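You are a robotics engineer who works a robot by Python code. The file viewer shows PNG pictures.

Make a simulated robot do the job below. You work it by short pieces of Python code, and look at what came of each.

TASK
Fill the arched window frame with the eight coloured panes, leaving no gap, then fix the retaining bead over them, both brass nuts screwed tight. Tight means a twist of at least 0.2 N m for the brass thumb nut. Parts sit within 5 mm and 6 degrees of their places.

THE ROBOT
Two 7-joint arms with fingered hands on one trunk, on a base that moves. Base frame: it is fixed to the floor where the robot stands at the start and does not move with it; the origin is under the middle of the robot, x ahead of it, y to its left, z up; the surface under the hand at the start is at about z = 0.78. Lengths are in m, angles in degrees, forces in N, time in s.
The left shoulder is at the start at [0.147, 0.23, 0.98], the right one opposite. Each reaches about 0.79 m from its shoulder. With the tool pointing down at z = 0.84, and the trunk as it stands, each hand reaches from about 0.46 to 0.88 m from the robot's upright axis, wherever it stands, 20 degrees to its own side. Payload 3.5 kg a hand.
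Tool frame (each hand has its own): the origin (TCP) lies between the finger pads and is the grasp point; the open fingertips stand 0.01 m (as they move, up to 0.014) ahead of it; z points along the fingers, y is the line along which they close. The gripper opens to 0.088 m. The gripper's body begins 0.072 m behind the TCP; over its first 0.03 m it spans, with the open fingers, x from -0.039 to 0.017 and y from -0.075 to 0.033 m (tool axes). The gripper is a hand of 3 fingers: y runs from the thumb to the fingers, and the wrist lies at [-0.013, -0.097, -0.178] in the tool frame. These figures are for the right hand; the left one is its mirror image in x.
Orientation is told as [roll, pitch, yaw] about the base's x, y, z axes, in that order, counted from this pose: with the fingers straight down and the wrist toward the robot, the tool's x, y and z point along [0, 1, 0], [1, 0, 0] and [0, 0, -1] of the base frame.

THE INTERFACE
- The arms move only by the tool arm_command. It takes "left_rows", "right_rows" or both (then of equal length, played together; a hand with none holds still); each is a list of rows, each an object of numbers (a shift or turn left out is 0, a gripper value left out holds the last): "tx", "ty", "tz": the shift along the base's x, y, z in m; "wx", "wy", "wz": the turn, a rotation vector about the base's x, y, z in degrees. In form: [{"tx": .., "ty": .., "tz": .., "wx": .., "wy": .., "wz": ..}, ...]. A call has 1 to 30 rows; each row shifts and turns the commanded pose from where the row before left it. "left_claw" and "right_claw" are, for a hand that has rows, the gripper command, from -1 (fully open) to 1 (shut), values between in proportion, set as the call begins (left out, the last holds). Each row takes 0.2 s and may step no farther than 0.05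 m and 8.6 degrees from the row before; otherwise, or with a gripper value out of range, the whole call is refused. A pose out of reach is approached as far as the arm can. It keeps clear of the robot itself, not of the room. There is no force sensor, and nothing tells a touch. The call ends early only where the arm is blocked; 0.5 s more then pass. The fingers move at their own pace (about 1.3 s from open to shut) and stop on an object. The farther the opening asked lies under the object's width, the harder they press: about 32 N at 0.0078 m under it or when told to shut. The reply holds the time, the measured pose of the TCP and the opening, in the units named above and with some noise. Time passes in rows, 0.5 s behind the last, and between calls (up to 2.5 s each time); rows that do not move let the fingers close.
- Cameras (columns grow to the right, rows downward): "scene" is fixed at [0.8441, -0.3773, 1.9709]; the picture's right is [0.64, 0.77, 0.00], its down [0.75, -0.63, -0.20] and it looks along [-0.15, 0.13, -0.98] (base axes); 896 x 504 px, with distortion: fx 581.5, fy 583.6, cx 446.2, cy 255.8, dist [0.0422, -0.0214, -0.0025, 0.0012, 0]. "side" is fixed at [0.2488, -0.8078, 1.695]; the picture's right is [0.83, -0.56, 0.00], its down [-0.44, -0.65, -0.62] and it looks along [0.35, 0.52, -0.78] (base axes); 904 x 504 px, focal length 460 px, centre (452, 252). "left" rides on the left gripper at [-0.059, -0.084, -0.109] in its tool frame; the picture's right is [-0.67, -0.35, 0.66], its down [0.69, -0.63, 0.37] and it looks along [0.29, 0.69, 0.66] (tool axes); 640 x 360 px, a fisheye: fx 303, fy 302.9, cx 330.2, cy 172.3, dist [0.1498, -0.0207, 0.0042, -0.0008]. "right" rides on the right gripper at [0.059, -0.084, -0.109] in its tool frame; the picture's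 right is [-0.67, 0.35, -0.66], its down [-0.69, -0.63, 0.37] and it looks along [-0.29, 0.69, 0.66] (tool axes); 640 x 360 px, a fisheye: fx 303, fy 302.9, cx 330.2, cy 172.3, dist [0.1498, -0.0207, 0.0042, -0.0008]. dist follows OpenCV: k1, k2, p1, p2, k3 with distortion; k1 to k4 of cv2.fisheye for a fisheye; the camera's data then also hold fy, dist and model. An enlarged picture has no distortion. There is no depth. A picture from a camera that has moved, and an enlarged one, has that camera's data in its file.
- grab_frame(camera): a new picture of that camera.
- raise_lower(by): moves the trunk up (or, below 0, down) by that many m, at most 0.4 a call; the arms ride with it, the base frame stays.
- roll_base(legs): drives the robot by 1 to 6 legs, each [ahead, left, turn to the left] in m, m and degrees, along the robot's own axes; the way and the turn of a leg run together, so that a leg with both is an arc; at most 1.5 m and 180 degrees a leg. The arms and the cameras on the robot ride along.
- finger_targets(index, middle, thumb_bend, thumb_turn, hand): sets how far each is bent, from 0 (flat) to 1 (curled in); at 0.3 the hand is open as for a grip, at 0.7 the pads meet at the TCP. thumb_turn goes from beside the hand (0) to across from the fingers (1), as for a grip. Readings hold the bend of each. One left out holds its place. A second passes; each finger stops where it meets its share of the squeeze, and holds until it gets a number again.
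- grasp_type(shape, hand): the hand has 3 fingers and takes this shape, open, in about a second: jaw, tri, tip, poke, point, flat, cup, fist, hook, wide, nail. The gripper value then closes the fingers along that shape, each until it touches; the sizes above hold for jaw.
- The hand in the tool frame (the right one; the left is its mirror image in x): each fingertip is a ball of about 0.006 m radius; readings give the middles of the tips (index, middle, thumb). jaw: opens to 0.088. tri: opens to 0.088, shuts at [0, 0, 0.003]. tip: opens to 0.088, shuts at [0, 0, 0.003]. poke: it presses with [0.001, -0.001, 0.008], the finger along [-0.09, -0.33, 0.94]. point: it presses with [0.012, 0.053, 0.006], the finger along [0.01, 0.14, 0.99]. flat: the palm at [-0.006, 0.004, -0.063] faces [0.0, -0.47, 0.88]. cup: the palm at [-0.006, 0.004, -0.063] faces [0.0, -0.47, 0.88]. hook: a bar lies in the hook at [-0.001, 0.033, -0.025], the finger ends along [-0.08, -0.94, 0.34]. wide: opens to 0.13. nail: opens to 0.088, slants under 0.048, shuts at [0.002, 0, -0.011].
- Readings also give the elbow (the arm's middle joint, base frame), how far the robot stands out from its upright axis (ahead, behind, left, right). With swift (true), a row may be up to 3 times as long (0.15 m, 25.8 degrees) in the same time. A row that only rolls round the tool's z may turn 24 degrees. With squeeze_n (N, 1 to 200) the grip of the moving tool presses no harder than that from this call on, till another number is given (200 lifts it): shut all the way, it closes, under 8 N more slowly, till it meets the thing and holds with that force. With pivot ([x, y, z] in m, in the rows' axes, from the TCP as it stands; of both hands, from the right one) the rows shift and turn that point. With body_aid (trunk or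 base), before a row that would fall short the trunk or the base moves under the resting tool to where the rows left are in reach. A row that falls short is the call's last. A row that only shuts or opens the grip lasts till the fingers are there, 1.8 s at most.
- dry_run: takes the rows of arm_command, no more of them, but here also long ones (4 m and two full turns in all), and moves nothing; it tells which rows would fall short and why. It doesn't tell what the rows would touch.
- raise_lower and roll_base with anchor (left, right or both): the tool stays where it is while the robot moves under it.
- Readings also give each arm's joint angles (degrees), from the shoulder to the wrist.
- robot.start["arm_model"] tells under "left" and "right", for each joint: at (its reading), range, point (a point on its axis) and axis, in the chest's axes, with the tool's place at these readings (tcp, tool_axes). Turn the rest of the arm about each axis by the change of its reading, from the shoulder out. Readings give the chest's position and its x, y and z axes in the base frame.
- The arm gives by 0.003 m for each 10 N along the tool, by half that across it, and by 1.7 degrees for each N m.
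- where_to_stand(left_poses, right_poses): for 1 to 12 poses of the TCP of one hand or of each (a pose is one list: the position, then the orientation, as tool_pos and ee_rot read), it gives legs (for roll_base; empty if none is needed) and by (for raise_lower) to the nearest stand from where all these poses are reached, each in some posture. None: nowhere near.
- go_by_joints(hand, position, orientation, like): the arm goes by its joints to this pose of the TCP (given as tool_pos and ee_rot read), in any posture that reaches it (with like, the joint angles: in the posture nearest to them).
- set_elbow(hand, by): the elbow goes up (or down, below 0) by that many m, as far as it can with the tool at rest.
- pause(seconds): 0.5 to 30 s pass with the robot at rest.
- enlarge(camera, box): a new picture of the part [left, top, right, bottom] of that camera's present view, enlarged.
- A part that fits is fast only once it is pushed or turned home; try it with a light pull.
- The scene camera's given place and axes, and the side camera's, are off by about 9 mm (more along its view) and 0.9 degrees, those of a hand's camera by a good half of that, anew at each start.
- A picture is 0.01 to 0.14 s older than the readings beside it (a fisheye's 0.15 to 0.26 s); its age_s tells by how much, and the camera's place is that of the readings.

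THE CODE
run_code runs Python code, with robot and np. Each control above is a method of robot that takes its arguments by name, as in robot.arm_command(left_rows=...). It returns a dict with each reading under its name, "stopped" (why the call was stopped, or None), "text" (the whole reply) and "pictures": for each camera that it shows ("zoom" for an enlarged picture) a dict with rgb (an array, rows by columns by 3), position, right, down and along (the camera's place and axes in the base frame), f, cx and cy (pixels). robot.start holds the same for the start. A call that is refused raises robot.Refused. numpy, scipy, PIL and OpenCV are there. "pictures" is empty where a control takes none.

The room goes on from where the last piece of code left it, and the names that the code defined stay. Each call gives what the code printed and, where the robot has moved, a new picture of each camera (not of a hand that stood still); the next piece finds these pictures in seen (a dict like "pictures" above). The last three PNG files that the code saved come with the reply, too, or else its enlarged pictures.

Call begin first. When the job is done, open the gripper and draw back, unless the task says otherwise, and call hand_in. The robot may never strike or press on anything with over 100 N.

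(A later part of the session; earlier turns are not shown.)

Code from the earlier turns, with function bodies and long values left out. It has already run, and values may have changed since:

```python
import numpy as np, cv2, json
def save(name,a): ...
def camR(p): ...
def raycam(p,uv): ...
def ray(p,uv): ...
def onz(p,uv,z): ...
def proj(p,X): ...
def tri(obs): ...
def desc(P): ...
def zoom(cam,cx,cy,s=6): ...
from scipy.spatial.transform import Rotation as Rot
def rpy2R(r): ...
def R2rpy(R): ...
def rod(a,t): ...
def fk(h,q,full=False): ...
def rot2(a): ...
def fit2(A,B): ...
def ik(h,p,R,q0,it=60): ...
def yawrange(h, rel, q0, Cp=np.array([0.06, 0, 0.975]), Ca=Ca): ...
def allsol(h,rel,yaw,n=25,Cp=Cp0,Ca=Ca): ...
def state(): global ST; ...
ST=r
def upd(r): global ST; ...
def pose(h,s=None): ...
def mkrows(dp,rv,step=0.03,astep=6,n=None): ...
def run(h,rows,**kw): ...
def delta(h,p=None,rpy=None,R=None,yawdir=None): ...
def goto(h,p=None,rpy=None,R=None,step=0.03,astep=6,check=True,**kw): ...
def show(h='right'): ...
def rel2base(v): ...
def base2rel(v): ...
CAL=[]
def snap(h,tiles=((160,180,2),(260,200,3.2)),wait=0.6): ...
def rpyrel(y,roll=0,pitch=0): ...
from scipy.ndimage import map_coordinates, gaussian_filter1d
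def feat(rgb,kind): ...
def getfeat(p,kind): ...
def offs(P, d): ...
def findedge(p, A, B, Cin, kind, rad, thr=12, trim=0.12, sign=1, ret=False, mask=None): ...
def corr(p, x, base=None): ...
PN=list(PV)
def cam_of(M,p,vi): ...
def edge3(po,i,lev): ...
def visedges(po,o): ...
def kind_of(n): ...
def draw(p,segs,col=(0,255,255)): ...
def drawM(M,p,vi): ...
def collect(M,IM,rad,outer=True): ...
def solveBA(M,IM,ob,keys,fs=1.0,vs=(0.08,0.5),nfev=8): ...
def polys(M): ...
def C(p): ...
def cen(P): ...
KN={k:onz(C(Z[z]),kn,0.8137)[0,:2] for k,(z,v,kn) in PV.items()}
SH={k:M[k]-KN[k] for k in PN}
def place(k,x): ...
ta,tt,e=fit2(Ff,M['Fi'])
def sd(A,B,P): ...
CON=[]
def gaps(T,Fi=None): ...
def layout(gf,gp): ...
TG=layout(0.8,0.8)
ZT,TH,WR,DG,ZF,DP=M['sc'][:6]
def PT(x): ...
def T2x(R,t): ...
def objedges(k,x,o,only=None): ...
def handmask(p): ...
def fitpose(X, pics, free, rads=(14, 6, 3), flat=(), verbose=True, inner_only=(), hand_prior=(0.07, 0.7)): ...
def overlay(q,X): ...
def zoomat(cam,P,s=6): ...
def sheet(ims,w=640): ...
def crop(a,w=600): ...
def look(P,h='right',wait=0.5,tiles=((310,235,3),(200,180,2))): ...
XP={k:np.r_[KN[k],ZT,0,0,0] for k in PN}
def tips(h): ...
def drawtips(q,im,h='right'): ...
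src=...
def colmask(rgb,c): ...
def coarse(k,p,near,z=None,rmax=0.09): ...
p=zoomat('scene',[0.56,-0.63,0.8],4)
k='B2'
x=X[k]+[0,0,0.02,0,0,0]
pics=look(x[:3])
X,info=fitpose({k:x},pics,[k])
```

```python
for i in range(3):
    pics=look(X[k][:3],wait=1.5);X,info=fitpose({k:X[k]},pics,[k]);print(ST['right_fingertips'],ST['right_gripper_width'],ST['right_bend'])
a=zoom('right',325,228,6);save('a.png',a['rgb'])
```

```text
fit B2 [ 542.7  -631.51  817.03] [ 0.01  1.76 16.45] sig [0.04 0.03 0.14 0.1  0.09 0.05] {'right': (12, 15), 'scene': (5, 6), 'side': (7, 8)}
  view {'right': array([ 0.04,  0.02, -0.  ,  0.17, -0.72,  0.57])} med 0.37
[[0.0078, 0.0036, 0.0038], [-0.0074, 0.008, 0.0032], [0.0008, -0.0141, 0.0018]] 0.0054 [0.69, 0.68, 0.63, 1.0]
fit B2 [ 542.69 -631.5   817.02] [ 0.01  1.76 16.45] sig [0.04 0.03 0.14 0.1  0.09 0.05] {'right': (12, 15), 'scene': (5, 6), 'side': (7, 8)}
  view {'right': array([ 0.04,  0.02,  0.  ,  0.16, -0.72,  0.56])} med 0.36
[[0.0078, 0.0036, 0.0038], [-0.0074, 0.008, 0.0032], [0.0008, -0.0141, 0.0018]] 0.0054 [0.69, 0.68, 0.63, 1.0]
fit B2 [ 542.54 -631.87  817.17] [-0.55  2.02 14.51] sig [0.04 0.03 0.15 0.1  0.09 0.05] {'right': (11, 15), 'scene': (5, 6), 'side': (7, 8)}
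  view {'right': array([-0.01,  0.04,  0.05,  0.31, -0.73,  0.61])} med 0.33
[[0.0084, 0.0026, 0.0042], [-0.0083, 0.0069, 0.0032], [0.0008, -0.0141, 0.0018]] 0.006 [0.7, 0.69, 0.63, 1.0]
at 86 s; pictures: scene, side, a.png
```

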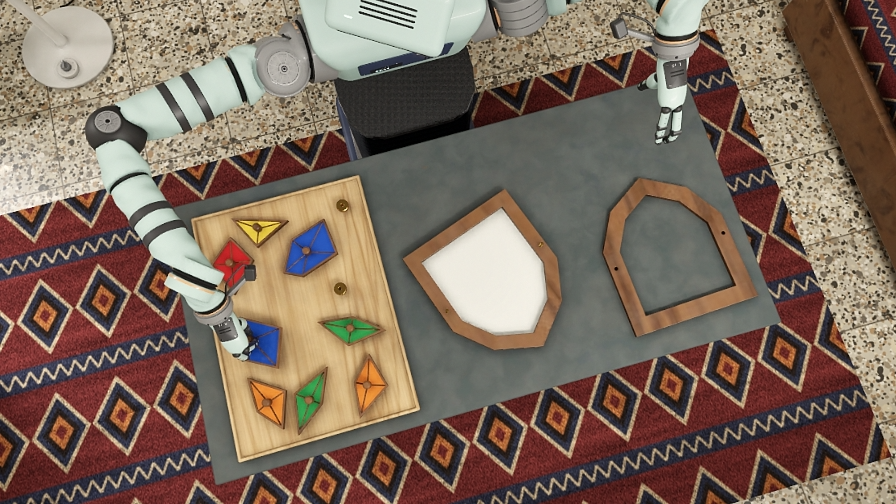

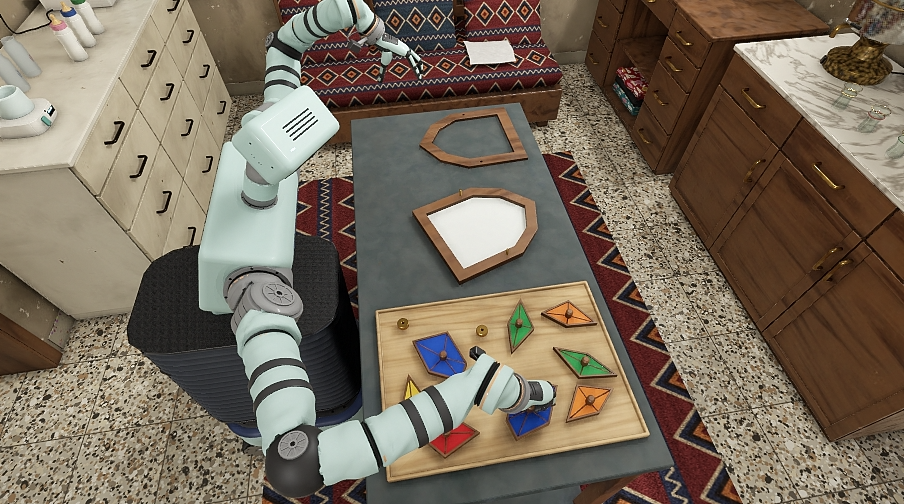

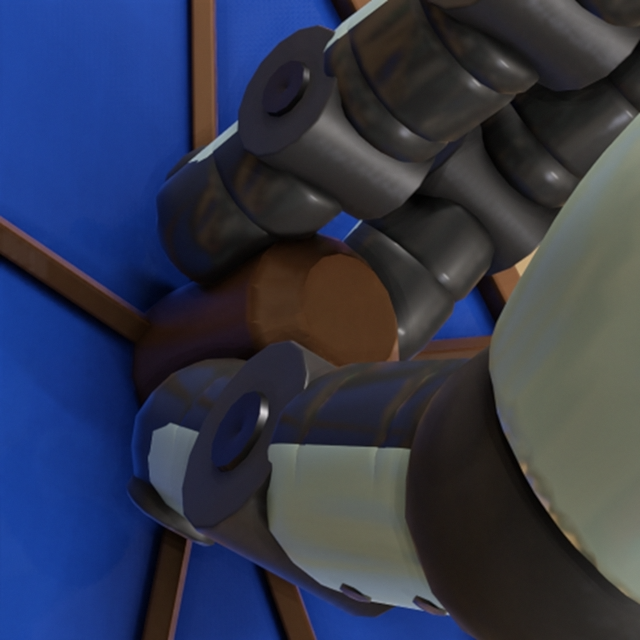

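```python
src=r'''
def inhand(x,h='right'):
    p,R=pose(h);Ro,t=PT(x);return R.T@Ro,R.T@(t-p)
def predict(G,h='right'):
    p,R=pose(h);return T2x(R@G[0],p+R@G[1])
def handfor(x,G):
    Ro,t=PT(x);R=Ro@G[0].T;return t-R@G[1],R
def moveobj(h,x,xt,step=0.01,astep=3,n=None,**kw):
    # move the held thing from pose x to pose xt
    Ra,ta=PT(x);Rb,tb=PT(xt);D=Rb@Ra.T;p,R=pose(h)
    dp=tb+D@(p-ta)-p
    return run(h,mkrows(dp,Rot.from_matrix(D).as_rotvec(degrees=True),step,astep,n),**kw)
def tgt(k,dz=0,dxy=(0,0),T=None):
    t=(T or TG)[k];return np.r_[t[:2]+dxy,ZF+TH-DP+dz,0,0,t[2]]
def err(x,xt):
    e=(x-xt)*[1000,1000,1000,1,1,1];e[5]=(e[5]+180)%360-180;return np.round(e,2)
'''
open('lib5.py','w').write(src);exec(src)
G=inhand(X[k]);print(G[1])
run('right',mkrows([0,0,0.04],[0,0,0],0.01))
p,R=handfor(tgt(k,0.05),G);goto('right',p,R=R,step=0.02);show()
p,R=handfor(tgt(k,0.022),G);goto('right',p,R=R,step=0.008);show()
x=predict(G)
for i in range(3):
    pics=look(x[:3],wait=1.0);X,info=fitpose({k:x,'F':XP['F']},pics,[k,'F'],flat=['F']);x=X[k];print('err',err(x,tgt(k)),err(X['F'],XP['F']),ST['right_fingertips'])
save('a.png',sheet([crop(overlay(q,X)) for q in info['cams'][:3]]))
```

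```text
[-0.0033 -0.0023  0.012 ]
right [0.6897, -0.2373, 0.8611] [1.6, -1.9, -20.1] w 0.0049 q [110.6, 47.5, -67.6, 110.2, 93.2, -107.4, 117.0] el [0.4289, -0.4598, 1.005] base [0.1642, 0.0135, -24.1] t 92.1
right [0.6896, -0.2391, 0.8291] [0.9, -1.7, -20.6] w 0.0047 q [107.5, 46.5, -69.4, 110.5, 88.9, -106.2, 117.9] el [0.4303, -0.4628, 0.9859] base [0.1642, 0.0135, -24.1] t 93.3
fit B2 [ 687.66 -239.88  817.77] [-0.97  2.61 20.23] sig [0.03 0.04 0.08 0.07 0.05 0.05] {'right': (14, 17), 'scene': (8, 8), 'side': (8, 9)}
fit F [ 775.5  -185.73  797.2 ] [ 0.   -0.   -0.02] sig [0.05 0.05 0.01 0.01 0.01 0.04] {'right': (7, 7), 'scene': (3, 3), 'side': (4, 4)}
  view {'right': array([-0.01,  0.07, -0.05, -0.42, -1.01,  0.19])} med 0.23
err [ 0.95  0.46 20.79 -0.97  2.61  1.99] [ 0.07  0.02 -0.    0.   -0.   -0.02] [[0.0092, 0.0046, 0.0041], [-0.0059, 0.0085, 0.0026], [0.0004, -0.0134, 0.0016]]
fit B2 [ 687.63 -240.25  817.59] [-1.96  3.85 17.84] sig [0.05 0.05 0.09 0.08 0.06 0.07] {'right': (5, 17), 'scene': (1, 8), 'side': (8, 10)}
fit F [ 775.41 -185.87  797.2 ] [-0.   -0.   -0.06] sig [0.05 0.06 0.01 0.01 0.01 0.04] {'right': (7, 7), 'scene': (3, 3), 'side': (4, 4)}
  view {'right': array([-0.03, -0.08,  0.07,  0.46, -0.7 ,  0.44])} med 0.69
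err [ 0.92  0.09 20.62 -1.96  3.85 -0.39] [-0.02 -0.12  0.   -0.   -0.   -0.06] [[0.0092, 0.0046, 0.0041], [-0.0079, 0.0084, 0.0038], [0.0009, -0.0127, 0.0017]]
fit B2 [ 687.56 -240.62  817.92] [-2.46  3.62 14.12] sig [0.04 0.04 0.08 0.07 0.05 0.05] {'right': (13, 16), 'scene': (8, 8), 'side': (10, 10)}
fit F [ 775.49 -185.73  797.2 ] [ 0.   -0.   -0.03] sig [0.05 0.05 0.01 0.01 0.01 0.04] {'right': (7, 7), 'scene': (3, 3), 'side': (4, 4)}
  view {'right': array([-0.02,  0.11, -0.06, -0.6 , -1.06,  0.16])} med 0.21
err [ 0.84 -0.28 20.94 -2.46  3.62 -4.11] [ 0.06  0.03 -0.    0.   -0.   -0.03] [[0.0092, 0.0046, 0.0041], [-0.008, 0.0088, 0.0032], [0.0009, -0.0127, 0.0017]]
at 96 s; pictures: scene, right, side, a.png
```

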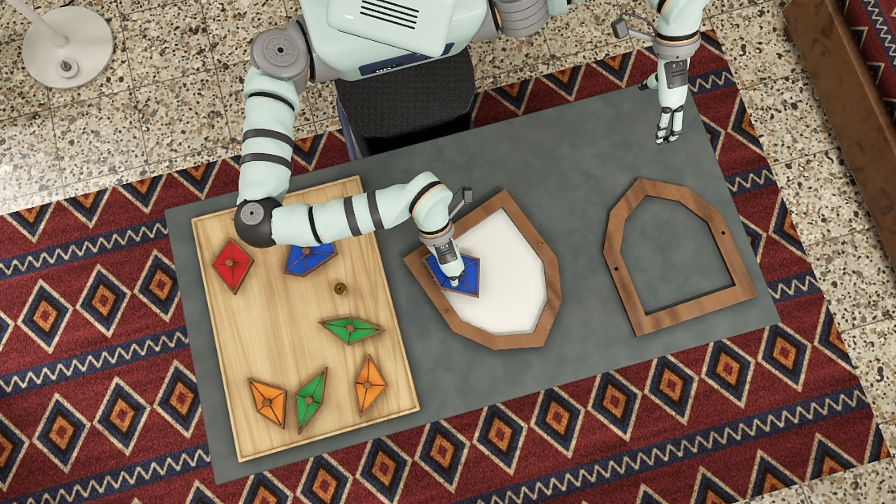

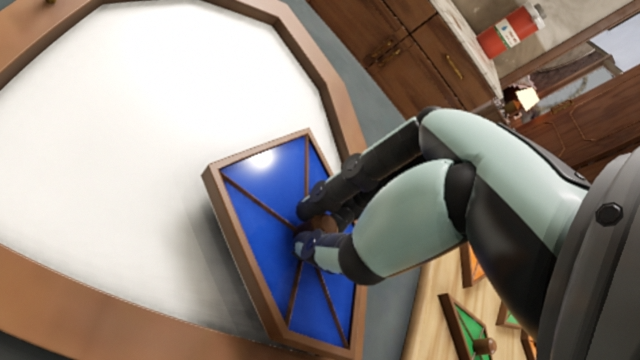

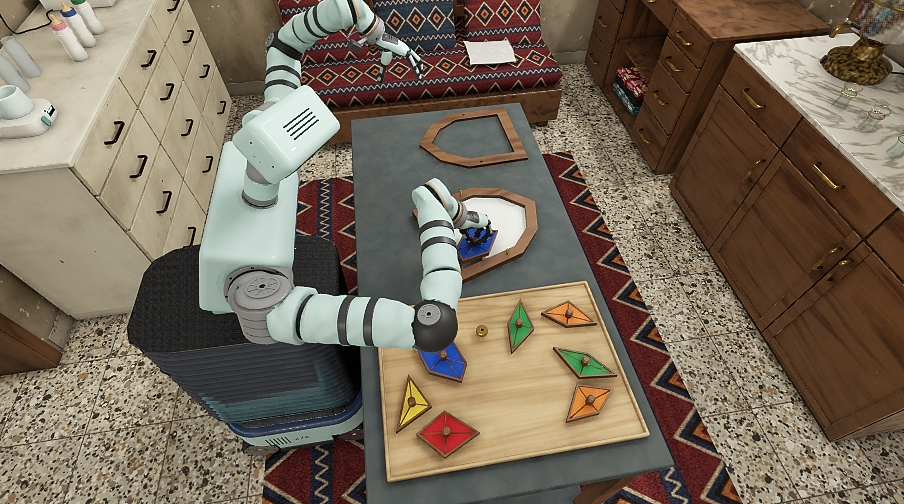

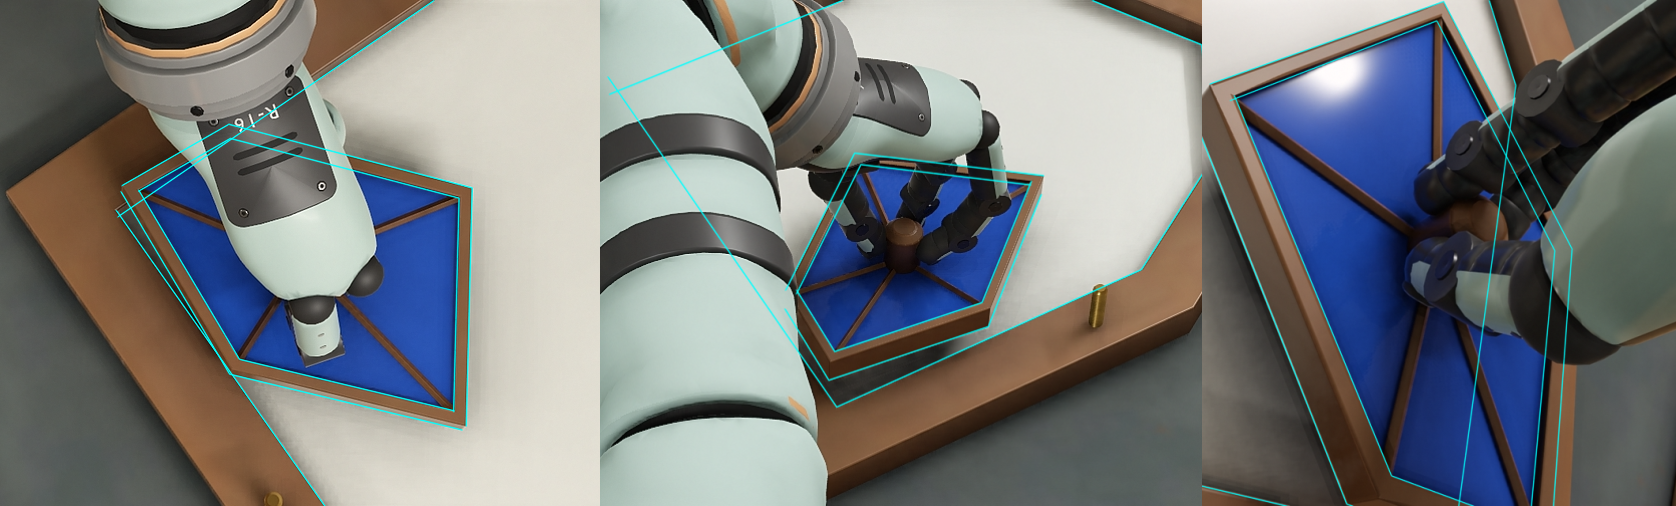

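```python
UP=rot2(ta)@np.array([0,1.]);RT=rot2(ta)@np.array([1.,0])
xt=tgt(k,0.02,0.02*UP-0.02*RT);moveobj('right',x,xt);x=xt
pics=look(x[:3]);X,info=fitpose({k:x},pics,[k]);x=X[k]
xt=tgt(k,0.006,0.02*UP-0.02*RT);moveobj('right',x,xt,step=0.004);x=xt
def watch(n=6,dt=1.0):
    global x
    for i in range(n):
        pics=look(x[:3],wait=dt,tiles=((310,235,3),));X,info=fitpose({k:x},pics,[k],verbose=False,rads=(20,8,3));x=X[k];print(ST['time'],err(x,xt),ST['right_fingertips'],ST['right_gripper_width'])
watch(5)
print('squeeze 20');run('right',[dict(tx=0)]*2,right_claw=1,squeeze_n=20);watch(7)
```

```text
fit B2 [ 706.46 -223.37  819.33] [ 2.11 -1.87 27.24] sig [0.03 0.04 0.13 0.1  0.08 0.05] {'right': (13, 17), 'scene': (9, 10), 'side': (8, 8)}
  view {'right': array([-0.04,  0.03, -0.01,  0.5 , -0.62, -1.16])} med 0.4
100.3 [ 1.24  0.28 -2.31 -1.93  1.78 -5.09] [[0.0079, 0.0022, 0.0041], [-0.0083, 0.0081, 0.003], [0.0003, -0.0123, 0.0022]] 0.0049
101.3 [ 1.25  0.29 -2.31 -2.    1.68 -5.44] [[0.0079, 0.0022, 0.0041], [-0.0083, 0.0081, 0.003], [0.0003, -0.0123, 0.0022]] 0.0049
102.3 [ 1.23  0.17 -2.17 -1.51  1.83 -4.49] [[0.0066, 0.0028, 0.004], [-0.0083, 0.0081, 0.003], [0.0003, -0.0123, 0.0022]] 0.0057
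103.3 [ 1.25  0.16 -2.18 -1.5   1.85 -4.52] [[0.0066, 0.0028, 0.004], [-0.0083, 0.0081, 0.003], [0.0003, -0.0123, 0.0022]] 0.0057
104.3 [ 1.25  0.15 -2.17 -1.49  1.85 -4.55] [[0.0066, 0.0028, 0.004], [-0.0083, 0.0081, 0.003], [0.0003, -0.0123, 0.0022]] 0.0057
squeeze 20
106.1 [ 3.72 -1.61 -1.22  3.27  4.88 23.18] [[0.0045, -0.0049, 0.0009], [-0.0051, 0.0129, 0.0059], [-0.0038, -0.0095, 0.0005]] 0.0018
107.1 [ 4.32 -1.14 -2.27  3.77  3.73 -2.35] [[0.0069, -0.002, 0.0024], [-0.0081, 0.0125, 0.0035], [-0.0003, -0.0094, 0.0012]] 0.0023
108.1 [ 5.35 -0.39 -1.78  4.59  3.15 -6.64] [[0.0073, -0.0008, 0.0015], [-0.0081, 0.0125, 0.0035], [0.0004, -0.0077, 0.0012]] 0.0011
109.1 [ 5.1  -0.53 -1.59  4.72  3.24 -6.3 ] [[0.0066, -0.0012, 0.0022], [-0.0081, 0.0125, 0.0035], [0.0004, -0.0077, 0.0012]] 0.0016
110.1 [ 4.98 -1.13 -1.23  3.99  3.9  -6.79] [[0.0066, -0.0012, 0.0022], [-0.0081, 0.0125, 0.0035], [0.0004, -0.0077, 0.0012]] 0.004
111.1 [  4.72  -1.49  -1.42   0.93   3.34 -10.48] [[0.0073, -0.0013, 0.0027], [-0.0092, 0.0104, 0.0044], [0.0004, -0.0077, 0.0012]] 0.0036
112.1 [  4.45  -1.3   -1.24   1.57   3.29 -10.35] [[0.0079, -0.0011, 0.0025], [-0.0092, 0.0104, 0.0044], [0.0011, -0.009, 0.0012]] 0.003
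at 112 s; pictures: scene, right, side, 296_zoom.png, 297_zoom.png, 298_zoom.png
```

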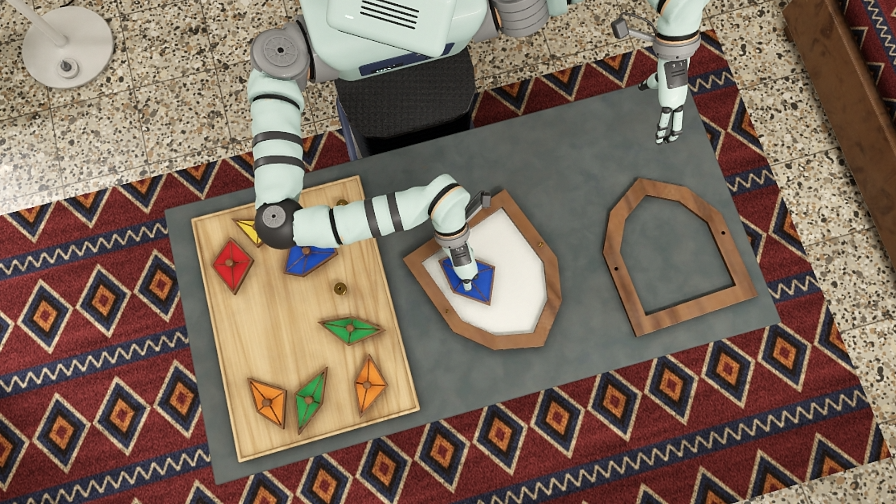

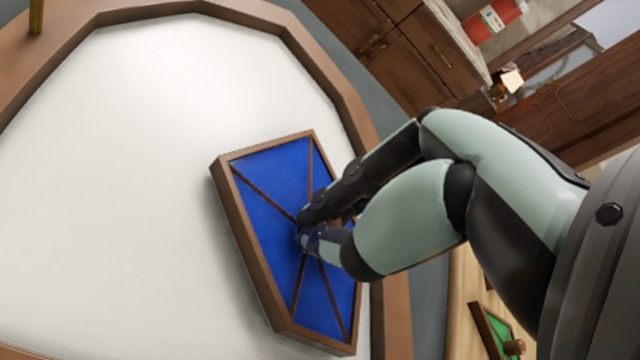

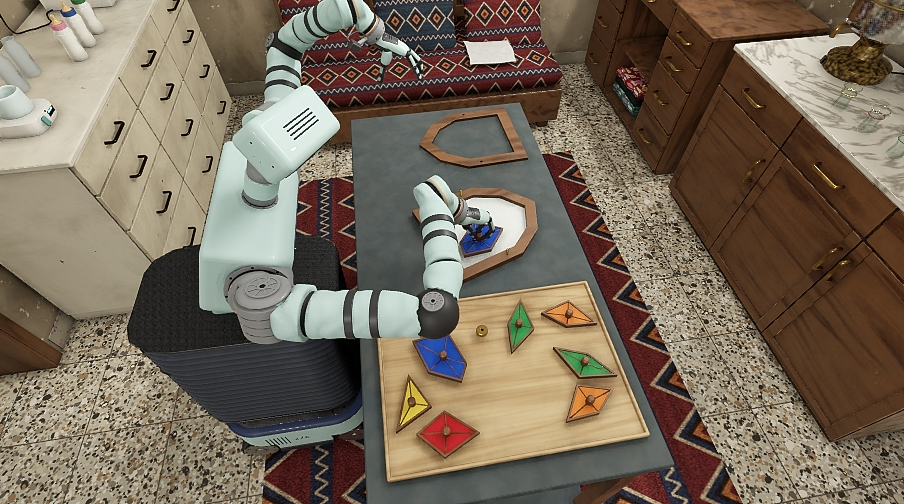

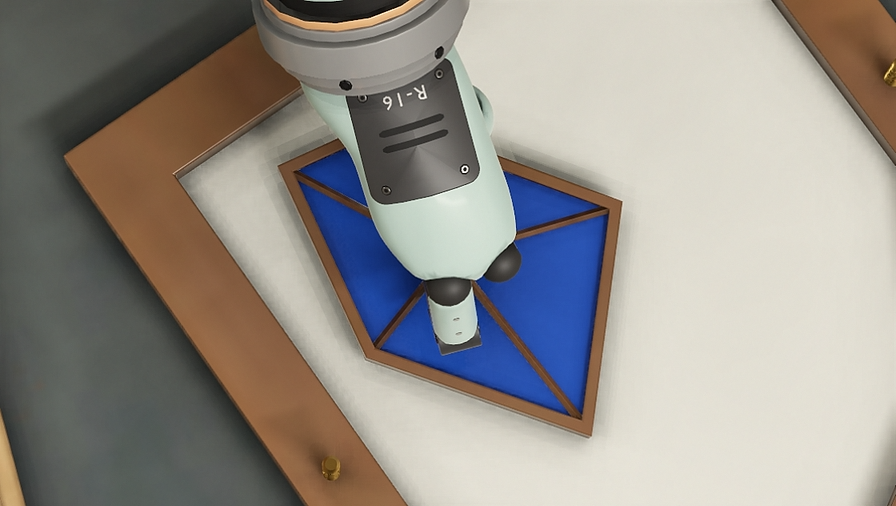

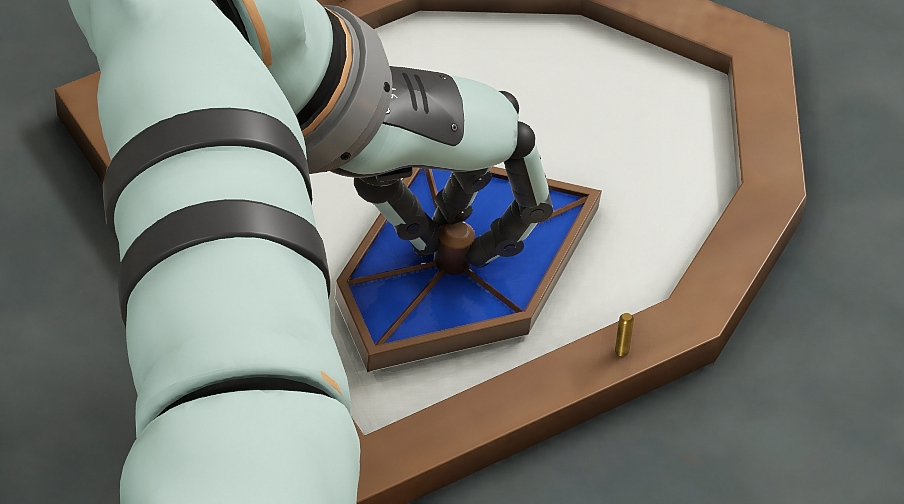

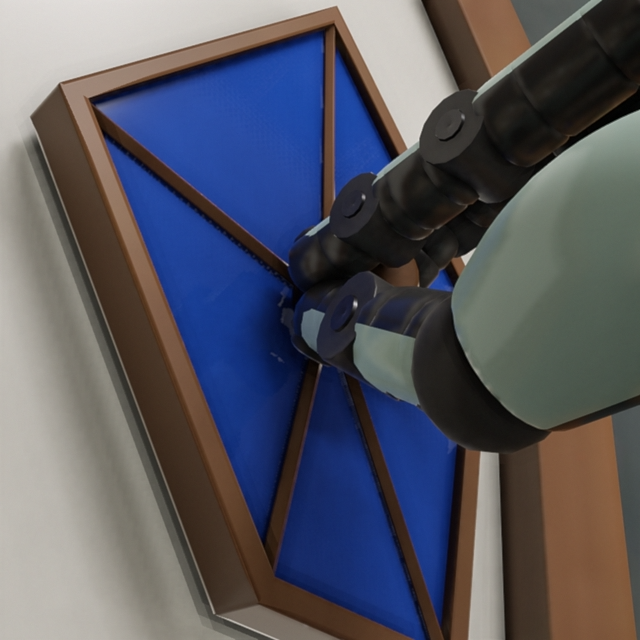

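```python
pics=look(x[:3]);X,info=fitpose({k:x},pics,[k],rads=(20,8,3));x=X[k]
xt=x.copy();xt[2]=ZT-0.0003;xt[3:5]=0
moveobj('right',x,xt,step=0.002,astep=1.5);show()
run('right',[dict(tx=0)]*2,right_claw=0.15,squeeze_n=5);show();print(ST['right_fingertips'])
pics=look(xt[:3]);X,info=fitpose({k:xt},pics,[k],rads=(25,12,6,3));x=X[k];print(err(x,xt))
save('a.png',sheet([crop(overlay(q,X)) for q in info['cams'][:3]]))
```

```text
fit B2 [ 712.09 -223.68  801.88] [ 1.53  3.09 11.93] sig [0.03 0.05 0.14 0.09 0.08 0.05] {'right': (16, 18), 'scene': (9, 10), 'side': (8, 8)}
  view {'right': array([ 0.05, -0.01, -0.01, -0.33, -0.56, -0.34])} med 0.26
right [0.7118, -0.2212, 0.8101] [1.9, -6.6, -25.1] w 0.0038 q [106.7, 40.2, -72.8, 107.3, 81.0, -108.3, 126.6] el [0.4487, -0.4353, 0.9719] base [0.1642, 0.0135, -24.1] t 113.4
right [0.7098, -0.2185, 0.8096] [2.4, -6.5, -25.1] w 0.0389 q [106.7, 40.4, -72.5, 107.4, 81.1, -108.0, 126.6] el [0.4487, -0.4353, 0.9719] base [0.1642, 0.0135, -24.1] t 117.0
[[0.0072, 0.0249, 0.0033], [-0.0079, 0.0246, 0.0037], [-0.0001, -0.0271, 0.0029]]
fit B2 [ 711.69 -224.7   797.24] [ 0.12  0.05 13.41] sig [0.03 0.04 0.1  0.08 0.07 0.05] {'right': (17, 18), 'scene': (9, 10), 'side': (10, 10)}
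  view {'right': array([-0.01, -0.01, -0.04, -0.8 , -0.57, -1.43])} med 0.18
[-0.4  -1.02  0.2   0.12  0.05  1.48]
at 118 s; pictures: scene, right, side, a.png
```

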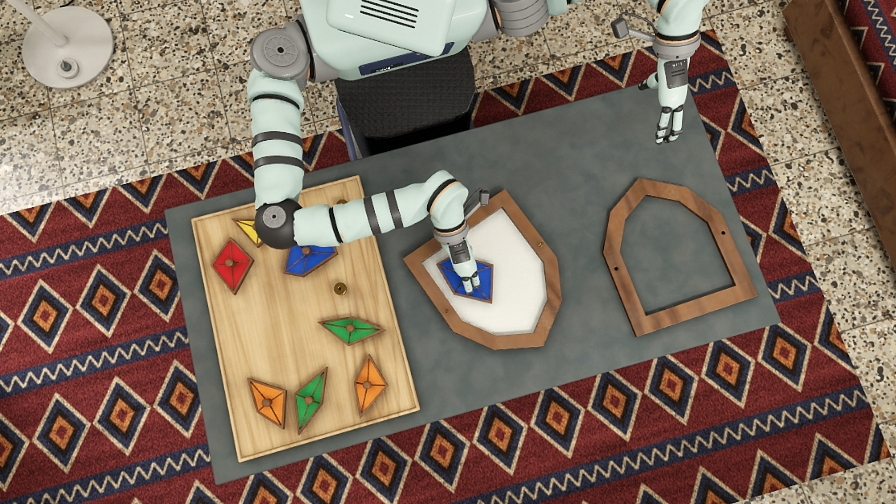

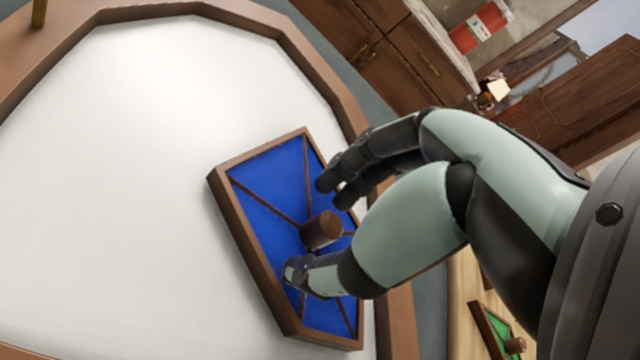

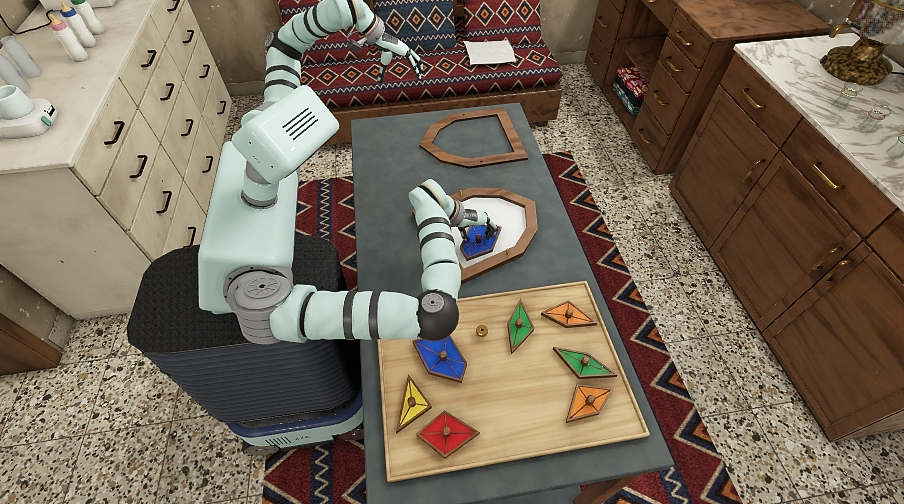

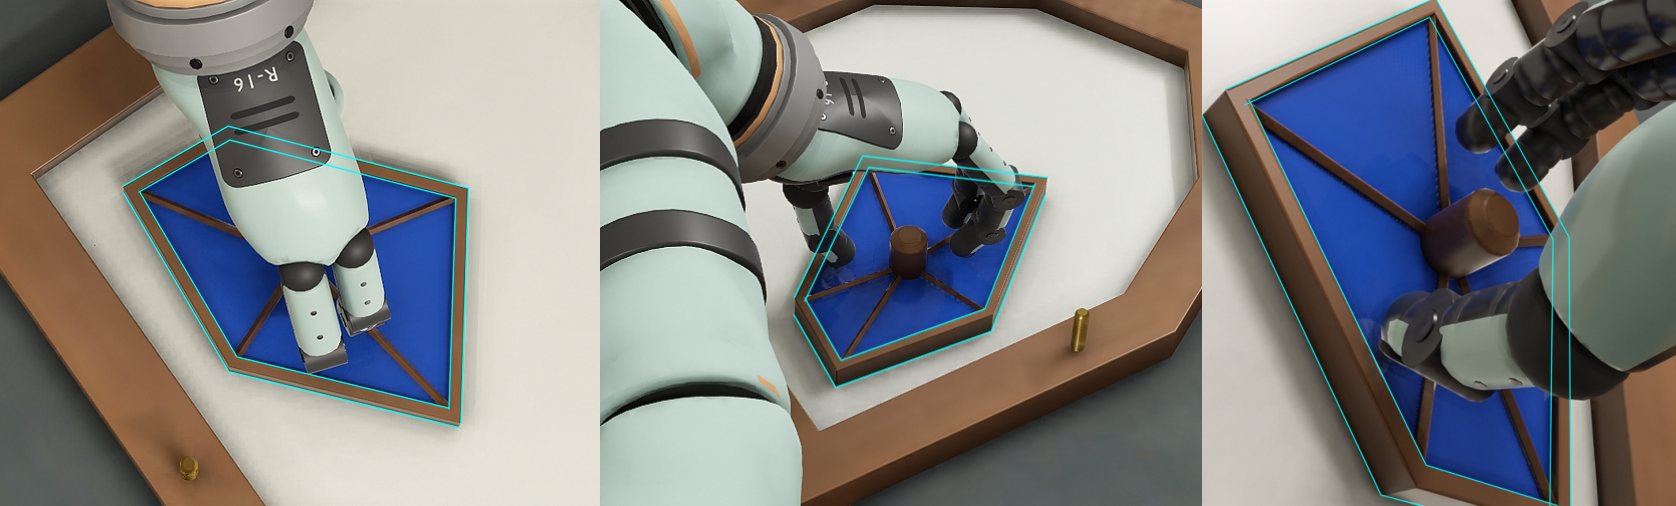

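```python
ms=[]
for v in CAL:
    p,R=pose('right',v['st']);q=v['pics'][0];ms.append(np.r_[R.T@(q['position']-p),Rot.from_matrix(R.T@camR(q).T).as_rotvec()])
ms=np.array(ms);print(ms.mean(0),ms.std(0))
MOUNT={'right':(Rot.from_rotvec(ms.mean(0)[3:]).as_matrix(),ms.mean(0)[:3])}
def truetcp(pics,info,h='right'):
    q=[p for p in pics if p['cam']==h][0];q=corr(q,info['V'][h]);Rm,tm=MOUNT[h];R=camR(q).T@Rm.T
    return q['position']-R@tm,R
p,R=truetcp(pics,info);print(p,R2rpy(R))
def gotrue(h,pics,info,pt,Rt,step=0.005,astep=3,**kw):
    p,R=truetcp(pics,info,h);return run(h,mkrows(np.array(pt)-p,Rot.from_matrix(Rt@R.T).as_rotvec(degrees=True),step,astep),**kw)
gotrue('right',pics,info,np.r_[x[:2],0.8095],rpy2R([0,0,-24]))
pics=look(x[:3]);X,info=fitpose({k:x},pics,[k]);x=X[k];p,R=truetcp(pics,info);print(p-x[:3],R2rpy(R))
xt=x.copy()
run('right',[dict(tx=0)]*3,right_claw=1,squeeze_n=4);watch(3)
run('right',mkrows([0,0,0.006],[0,0,0],0.003));xt[2]+=0.006;x[2]+=0.006;watch(8)
```

```text
[ 0.0584 -0.0836 -0.11   -0.7268  0.8168  2.283 ] [0.0009 0.0011 0.0008 0.0012 0.0022 0.001 ]
[ 0.7106 -0.2193  0.8101] [  2.3028  -6.5695 -25.1406]
fit B2 [ 711.61 -224.72  797.18] [ 0.22  0.09 13.39] sig [0.04 0.04 0.11 0.08 0.07 0.05] {'right': (16, 18), 'scene': (9, 10), 'side': (9, 9)}
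  view {'right': array([-0.04,  0.05, -0.07,  0.94,  0.88, -0.24])} med 0.2
[ 0.0011 -0.0004  0.0099] [ -0.1904  -0.1308 -24.1156]
121.4 [-0.02  0.01 -0.02 -0.08  0.02  0.01] [[0.0069, 0.0082, 0.0041], [-0.007, 0.0086, 0.0039], [0.0002, -0.0145, 0.0032]] 0.0078
122.4 [-0.01 -0.    0.01 -0.07  0.04  0.02] [[0.0069, 0.0082, 0.0041], [-0.007, 0.0086, 0.0039], [0.0002, -0.0145, 0.0032]] 0.0075
123.4 [-0.    0.02  0.   -0.06  0.05  0.01] [[0.0069, 0.0082, 0.0041], [-0.007, 0.0086, 0.0039], [0.0002, -0.0145, 0.0032]] 0.0066
125.1 [ 0.3   0.17 -1.91 -1.38  1.71 -3.42] [[0.0069, 0.0082, 0.0041], [-0.007, 0.0084, 0.0049], [0.0008, -0.0141, 0.0031]] 0.0063
126.1 [ 0.3   0.16 -1.97 -1.39  1.7  -3.42] [[0.0069, 0.0082, 0.0041], [-0.007, 0.0084, 0.0049], [0.0008, -0.0141, 0.0031]] 0.0063
127.1 [ 0.3   0.16 -2.   -1.38  1.71 -3.42] [[0.0069, 0.0082, 0.0041], [-0.007, 0.0084, 0.0049], [0.0008, -0.0141, 0.0031]] 0.0063
128.1 [ 0.3   0.16 -2.01 -1.38  1.71 -3.42] [[0.0069, 0.0082, 0.0041], [-0.007, 0.0084, 0.0049], [0.0008, -0.0141, 0.0031]] 0.0063
129.1 [ 0.12  0.06 -1.92 -0.89  2.61 -2.22] [[0.0069, 0.0082, 0.0041], [-0.007, 0.0093, 0.0042], [0.0002, -0.0144, 0.0023]] 0.0075
130.1 [ 0.12  0.07 -1.92 -0.88  2.65 -2.22] [[0.0069, 0.0082, 0.0041], [-0.007, 0.0093, 0.0042], [0.0002, -0.0144, 0.0023]] 0.0075
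131.1 [ 0.12  0.07 -1.93 -0.88  2.65 -2.22] [[0.0069, 0.0082, 0.0041], [-0.007, 0.0093, 0.0042], [0.0002, -0.0144, 0.0023]] 0.0075
132.1 [ 0.12  0.07 -1.92 -0.89  2.65 -2.22] [[0.0069, 0.0082, 0.0041], [-0.007, 0.0093, 0.0042], [0.0002, -0.0144, 0.0023]] 0.0075
at 132 s; pictures: scene, right, side, 362_zoom.png, 363_zoom.png, 364_zoom.png
```

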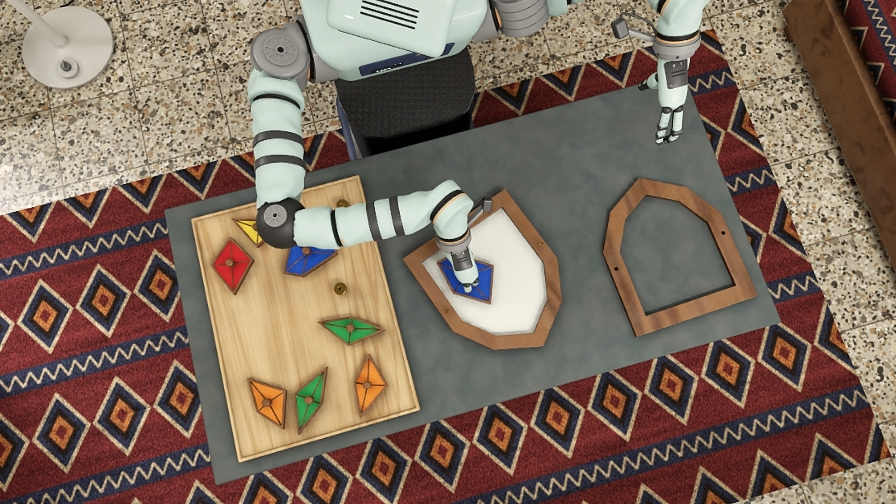

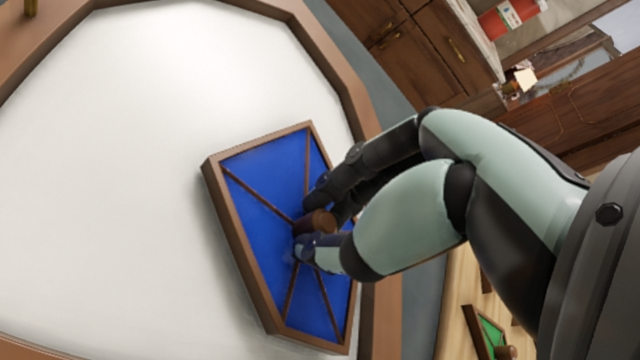

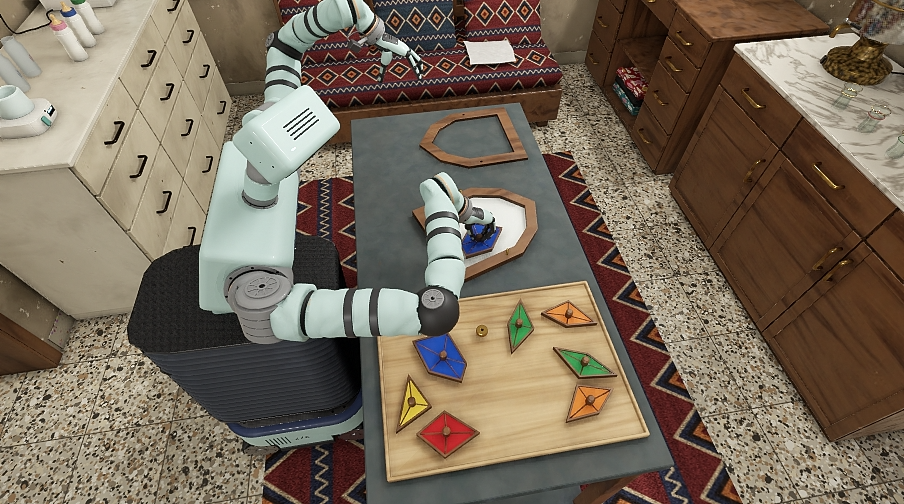

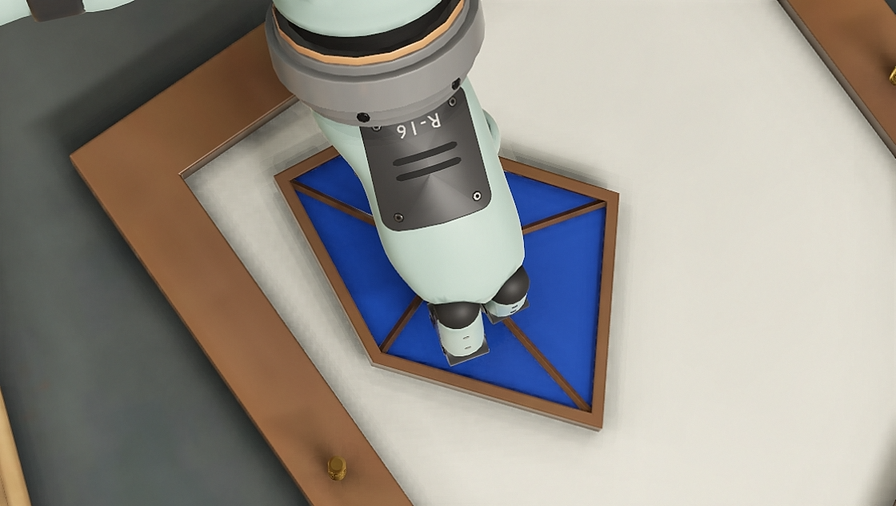

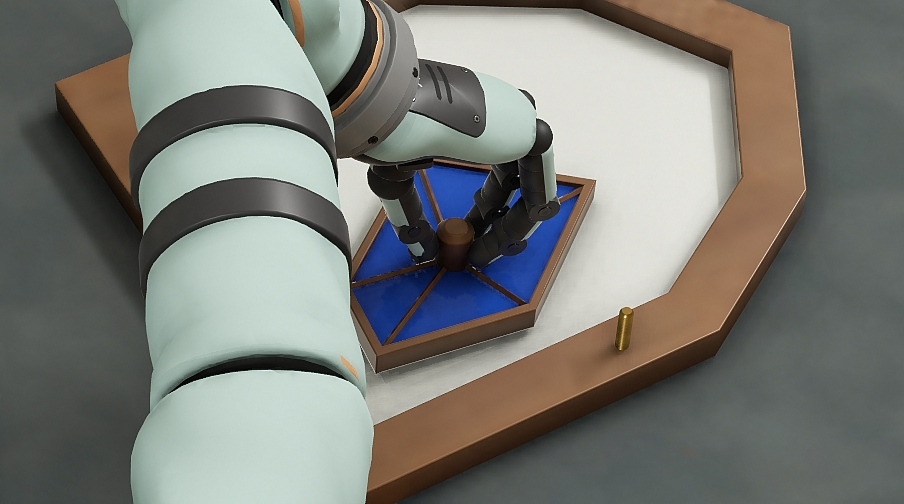

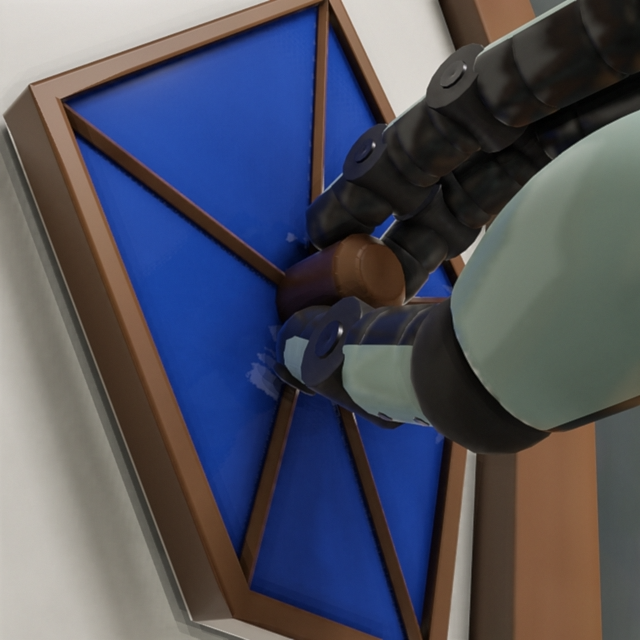

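```python
TO=layout(0.35,1.1)
print([ (c[0],c[2],tuple(np.round(g,1))) for c,g in zip(CON,gaps(TO))])
DONE={}
def meas(k,x,wait=0.5,rads=(14,6,3),verbose=False,extra=True,tiles=((310,235,3),(200,180,2))):
    global pics,info,X
    pics=look(x[:3],wait=wait,tiles=tiles)
    X,info=fitpose({k:x,'F':XP['F'],**{d:XP[d] for d in DONE if d!=k}},pics,[k],rads=rads,verbose=verbose)
    return X[k]
def pic(name='a.png'): save(name,sheet([crop(overlay(q,X),700) for q in info['cams'][:3]]))
def step(k,xt,**kw):
    global x
    p0,R0_=truetcp(pics,info);Ra,ta_=PT(x);Rb,tb=PT(xt);D=Rb@Ra.T;want=tb+D@(p0-ta_)-p0
    moveobj('right',x,xt,**kw);x=meas(k,xt)
    p1,R1=truetcp(pics,info)
    print('err',err(x,xt),'hand miss',np.round((p1-p0-want)*1000,2),np.round(Rot.from_matrix(R1@(D@R0_).T).as_rotvec(degrees=True),2),info['n'][k])
x=meas(k,x)
step(k,tgt(k,0.003,0.005*(UP-RT),TO),step=0.004,astep=1.5)
step(k,tgt(k,0.002,0.002*(UP-RT),TO),step=0.002,astep=1)
step(k,tgt(k,0.001,0.0007*(UP-RT),TO),step=0.001,astep=0.5)
show();pic()
```

```text
[('Y', 'F', (np.float64(0.3), np.float64(0.3))), ('Y', 'B1', (np.float64(1.1), np.float64(1.1))), ('Y', 'B2', (np.float64(1.1), np.float64(1.1))), ('B1', 'R', (np.float64(1.1), np.float64(1.2))), ('B1', 'F', (np.float64(0.4), np.float64(0.4))), ('B1', 'F', (np.float64(0.4), np.float64(0.4))), ('B1', 'G2', (np.float64(1.1), np.float64(1.1))), ('R', 'O2', (np.float64(1.2), np.float64(1.1))), ('R', 'B2', (np.float64(1.2), np.float64(1.2))), ('R', 'O1', (np.float64(1.2), np.float64(1.2))), ('B2', 'F', (np.float64(0.4), np.float64(0.4))), ('B2', 'G1', (np.float64(1.1), np.float64(1.1))), ('B2', 'F', (np.float64(0.4), np.float64(0.5))), ('O1', 'G2', (np.float64(1.1), np.float64(1.1))), ('O1', 'F', (np.float64(0.5), np.float64(0.4))), ('O1', 'O2', (np.float64(1.1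), np.float64(1.0))), ('G1', 'F', (np.float64(0.3), np.float64(0.4))), ('G1', 'F', (np.float64(0.4), np.float64(0.3))), ('G1', 'O2', (np.float64(1.1), np.float64(1.1))), ('G2', 'F', (np.float64(0.3), np.float64(0.4))), ('G2', 'F', (np.float64(0.4), np.float64(0.3))), ('O2', 'F', (np.float64(0.3), np.float64(0.4)))]
err [-1.11 -1.24  0.01 -0.72 -0.18 -2.47] hand miss [-1.21 -1.37  0.26] [-0.01  0.13 -0.43] {'right': (14, 18), 'scene': (8, 9), 'side': (8, 9)}
err [-0.05  1.28  1.2   0.15  0.88  1.51] hand miss [0.15 1.44 1.04] [ 0.12 -0.17  0.33] {'right': (15, 17), 'scene': (9, 9), 'side': (6, 7)}
err [ 0.28 -0.2   0.04 -0.24  0.14  0.1 ] hand miss [ 0.28 -0.15  0.08] [-0.15  0.06  0.07] {'right': (14, 18), 'scene': (8, 9), 'side': (7, 7)}
right [0.6886, -0.2398, 0.8099] [2.2, -2.5, -16.2] w 0.0074 q [102.3, 47.8, -67.9, 112.7, 82.3, -100.8, 112.0] el [0.4219, -0.4678, 0.9663] base [0.1642, 0.0135, -24.1] t 137.5
at 138 s; pictures: scene, right, side, a.png
```

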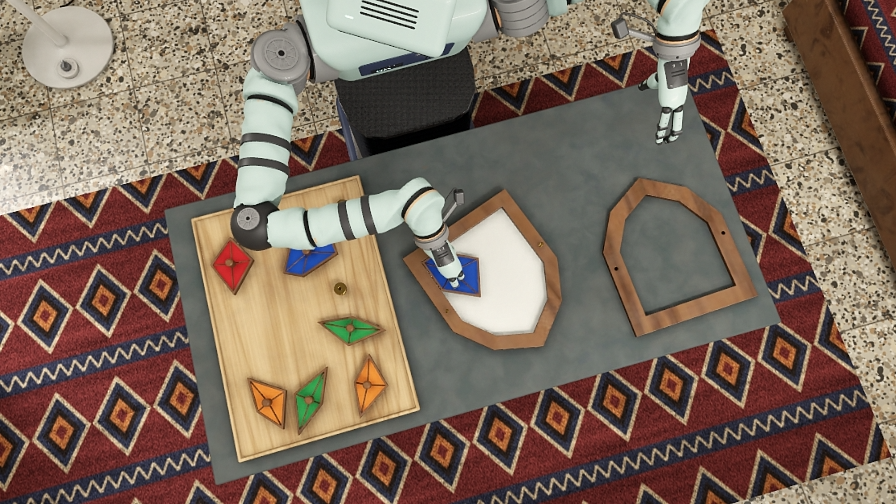

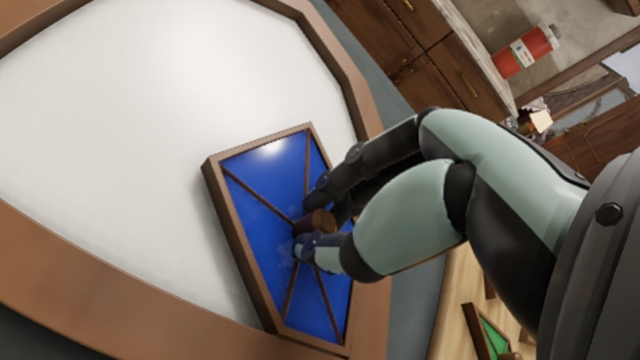

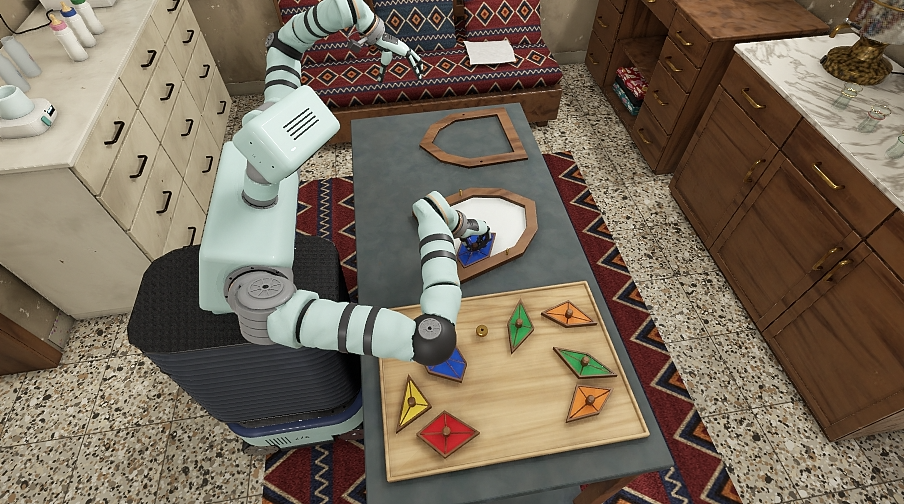

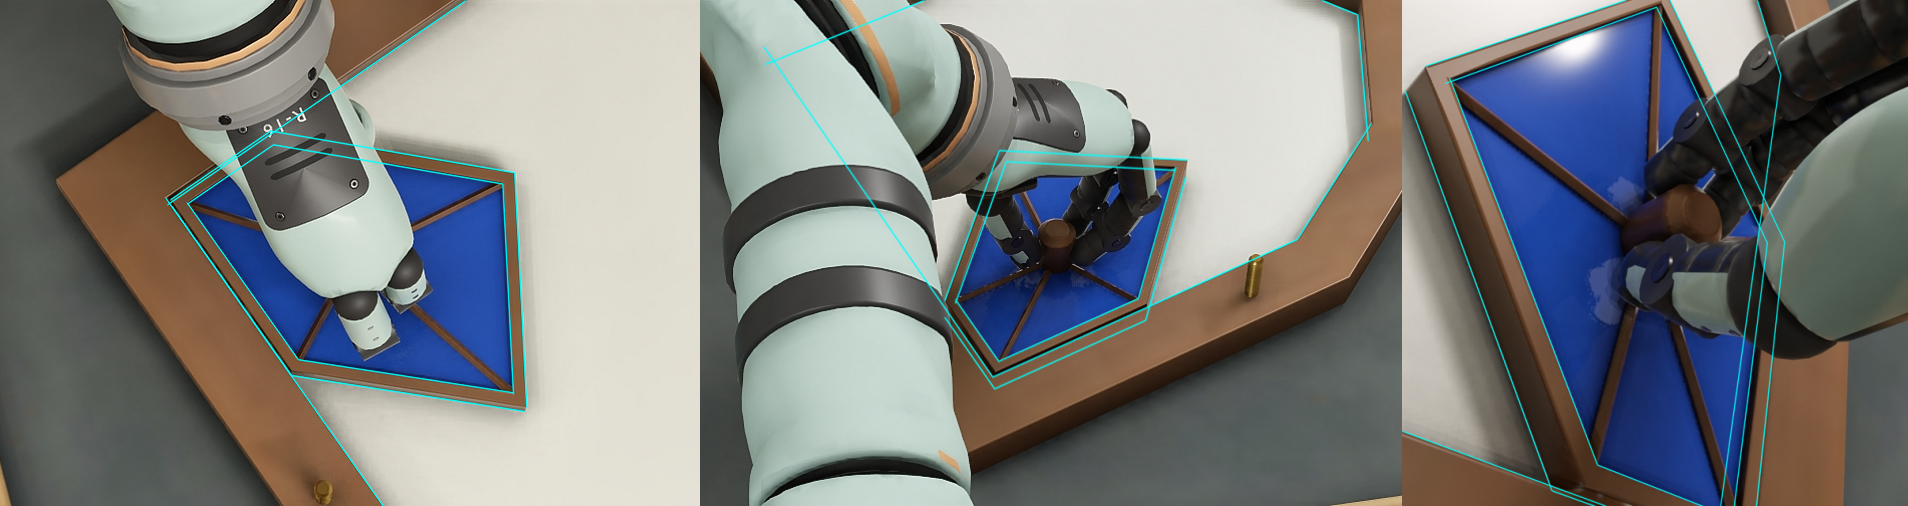

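```python
step(k,tgt(k,-0.0005,(0,0),TO),step=0.001,astep=0.5)
print(err(x,tgt(k,0,(0,0),TO)))
run('right',[dict(tx=0)]*2,right_claw=0.3)
x=meas(k,x);print('released',err(x,tgt(k,0,(0,0),TO)),ST['right_fingertips'])
run('right',mkrows([0,0,0.05],[0,0,0],0.01))
x=meas(k,x);print('clear',err(x,tgt(k,0,(0,0),TO)))
def xy(x): return np.r_[x[:2],x[5]]
def showgaps(cur):
    for c,g in zip(CON,gaps({d:xy(v) for d,v in cur.items()})):
        if not np.isnan(g[0]):print('  gap',c[0],c[2],np.round(g,2))
showgaps({k:x});pic()
```

```text
err [0.44 0.3  0.67 0.14 0.06 0.09] hand miss [0.46 0.36 0.5 ] [ 0.17 -0.08  0.11] {'right': (13, 16), 'scene': (9, 10), 'side': (6, 7)}
[0.44 0.3  0.17 0.14 0.06 0.09]
released [0.46 0.32 0.16 0.16 0.06 0.1 ] [[0.0076, 0.0205, 0.0026], [-0.0071, 0.0223, 0.0036], [0.0012, -0.0231, 0.0018]]
clear [0.48 0.34 0.13 0.06 0.11 0.11]
  gap B2 F [0.96 0.86]
  gap B2 F [0.81 0.73]
at 143 s; pictures: scene, right, side, a.png
```

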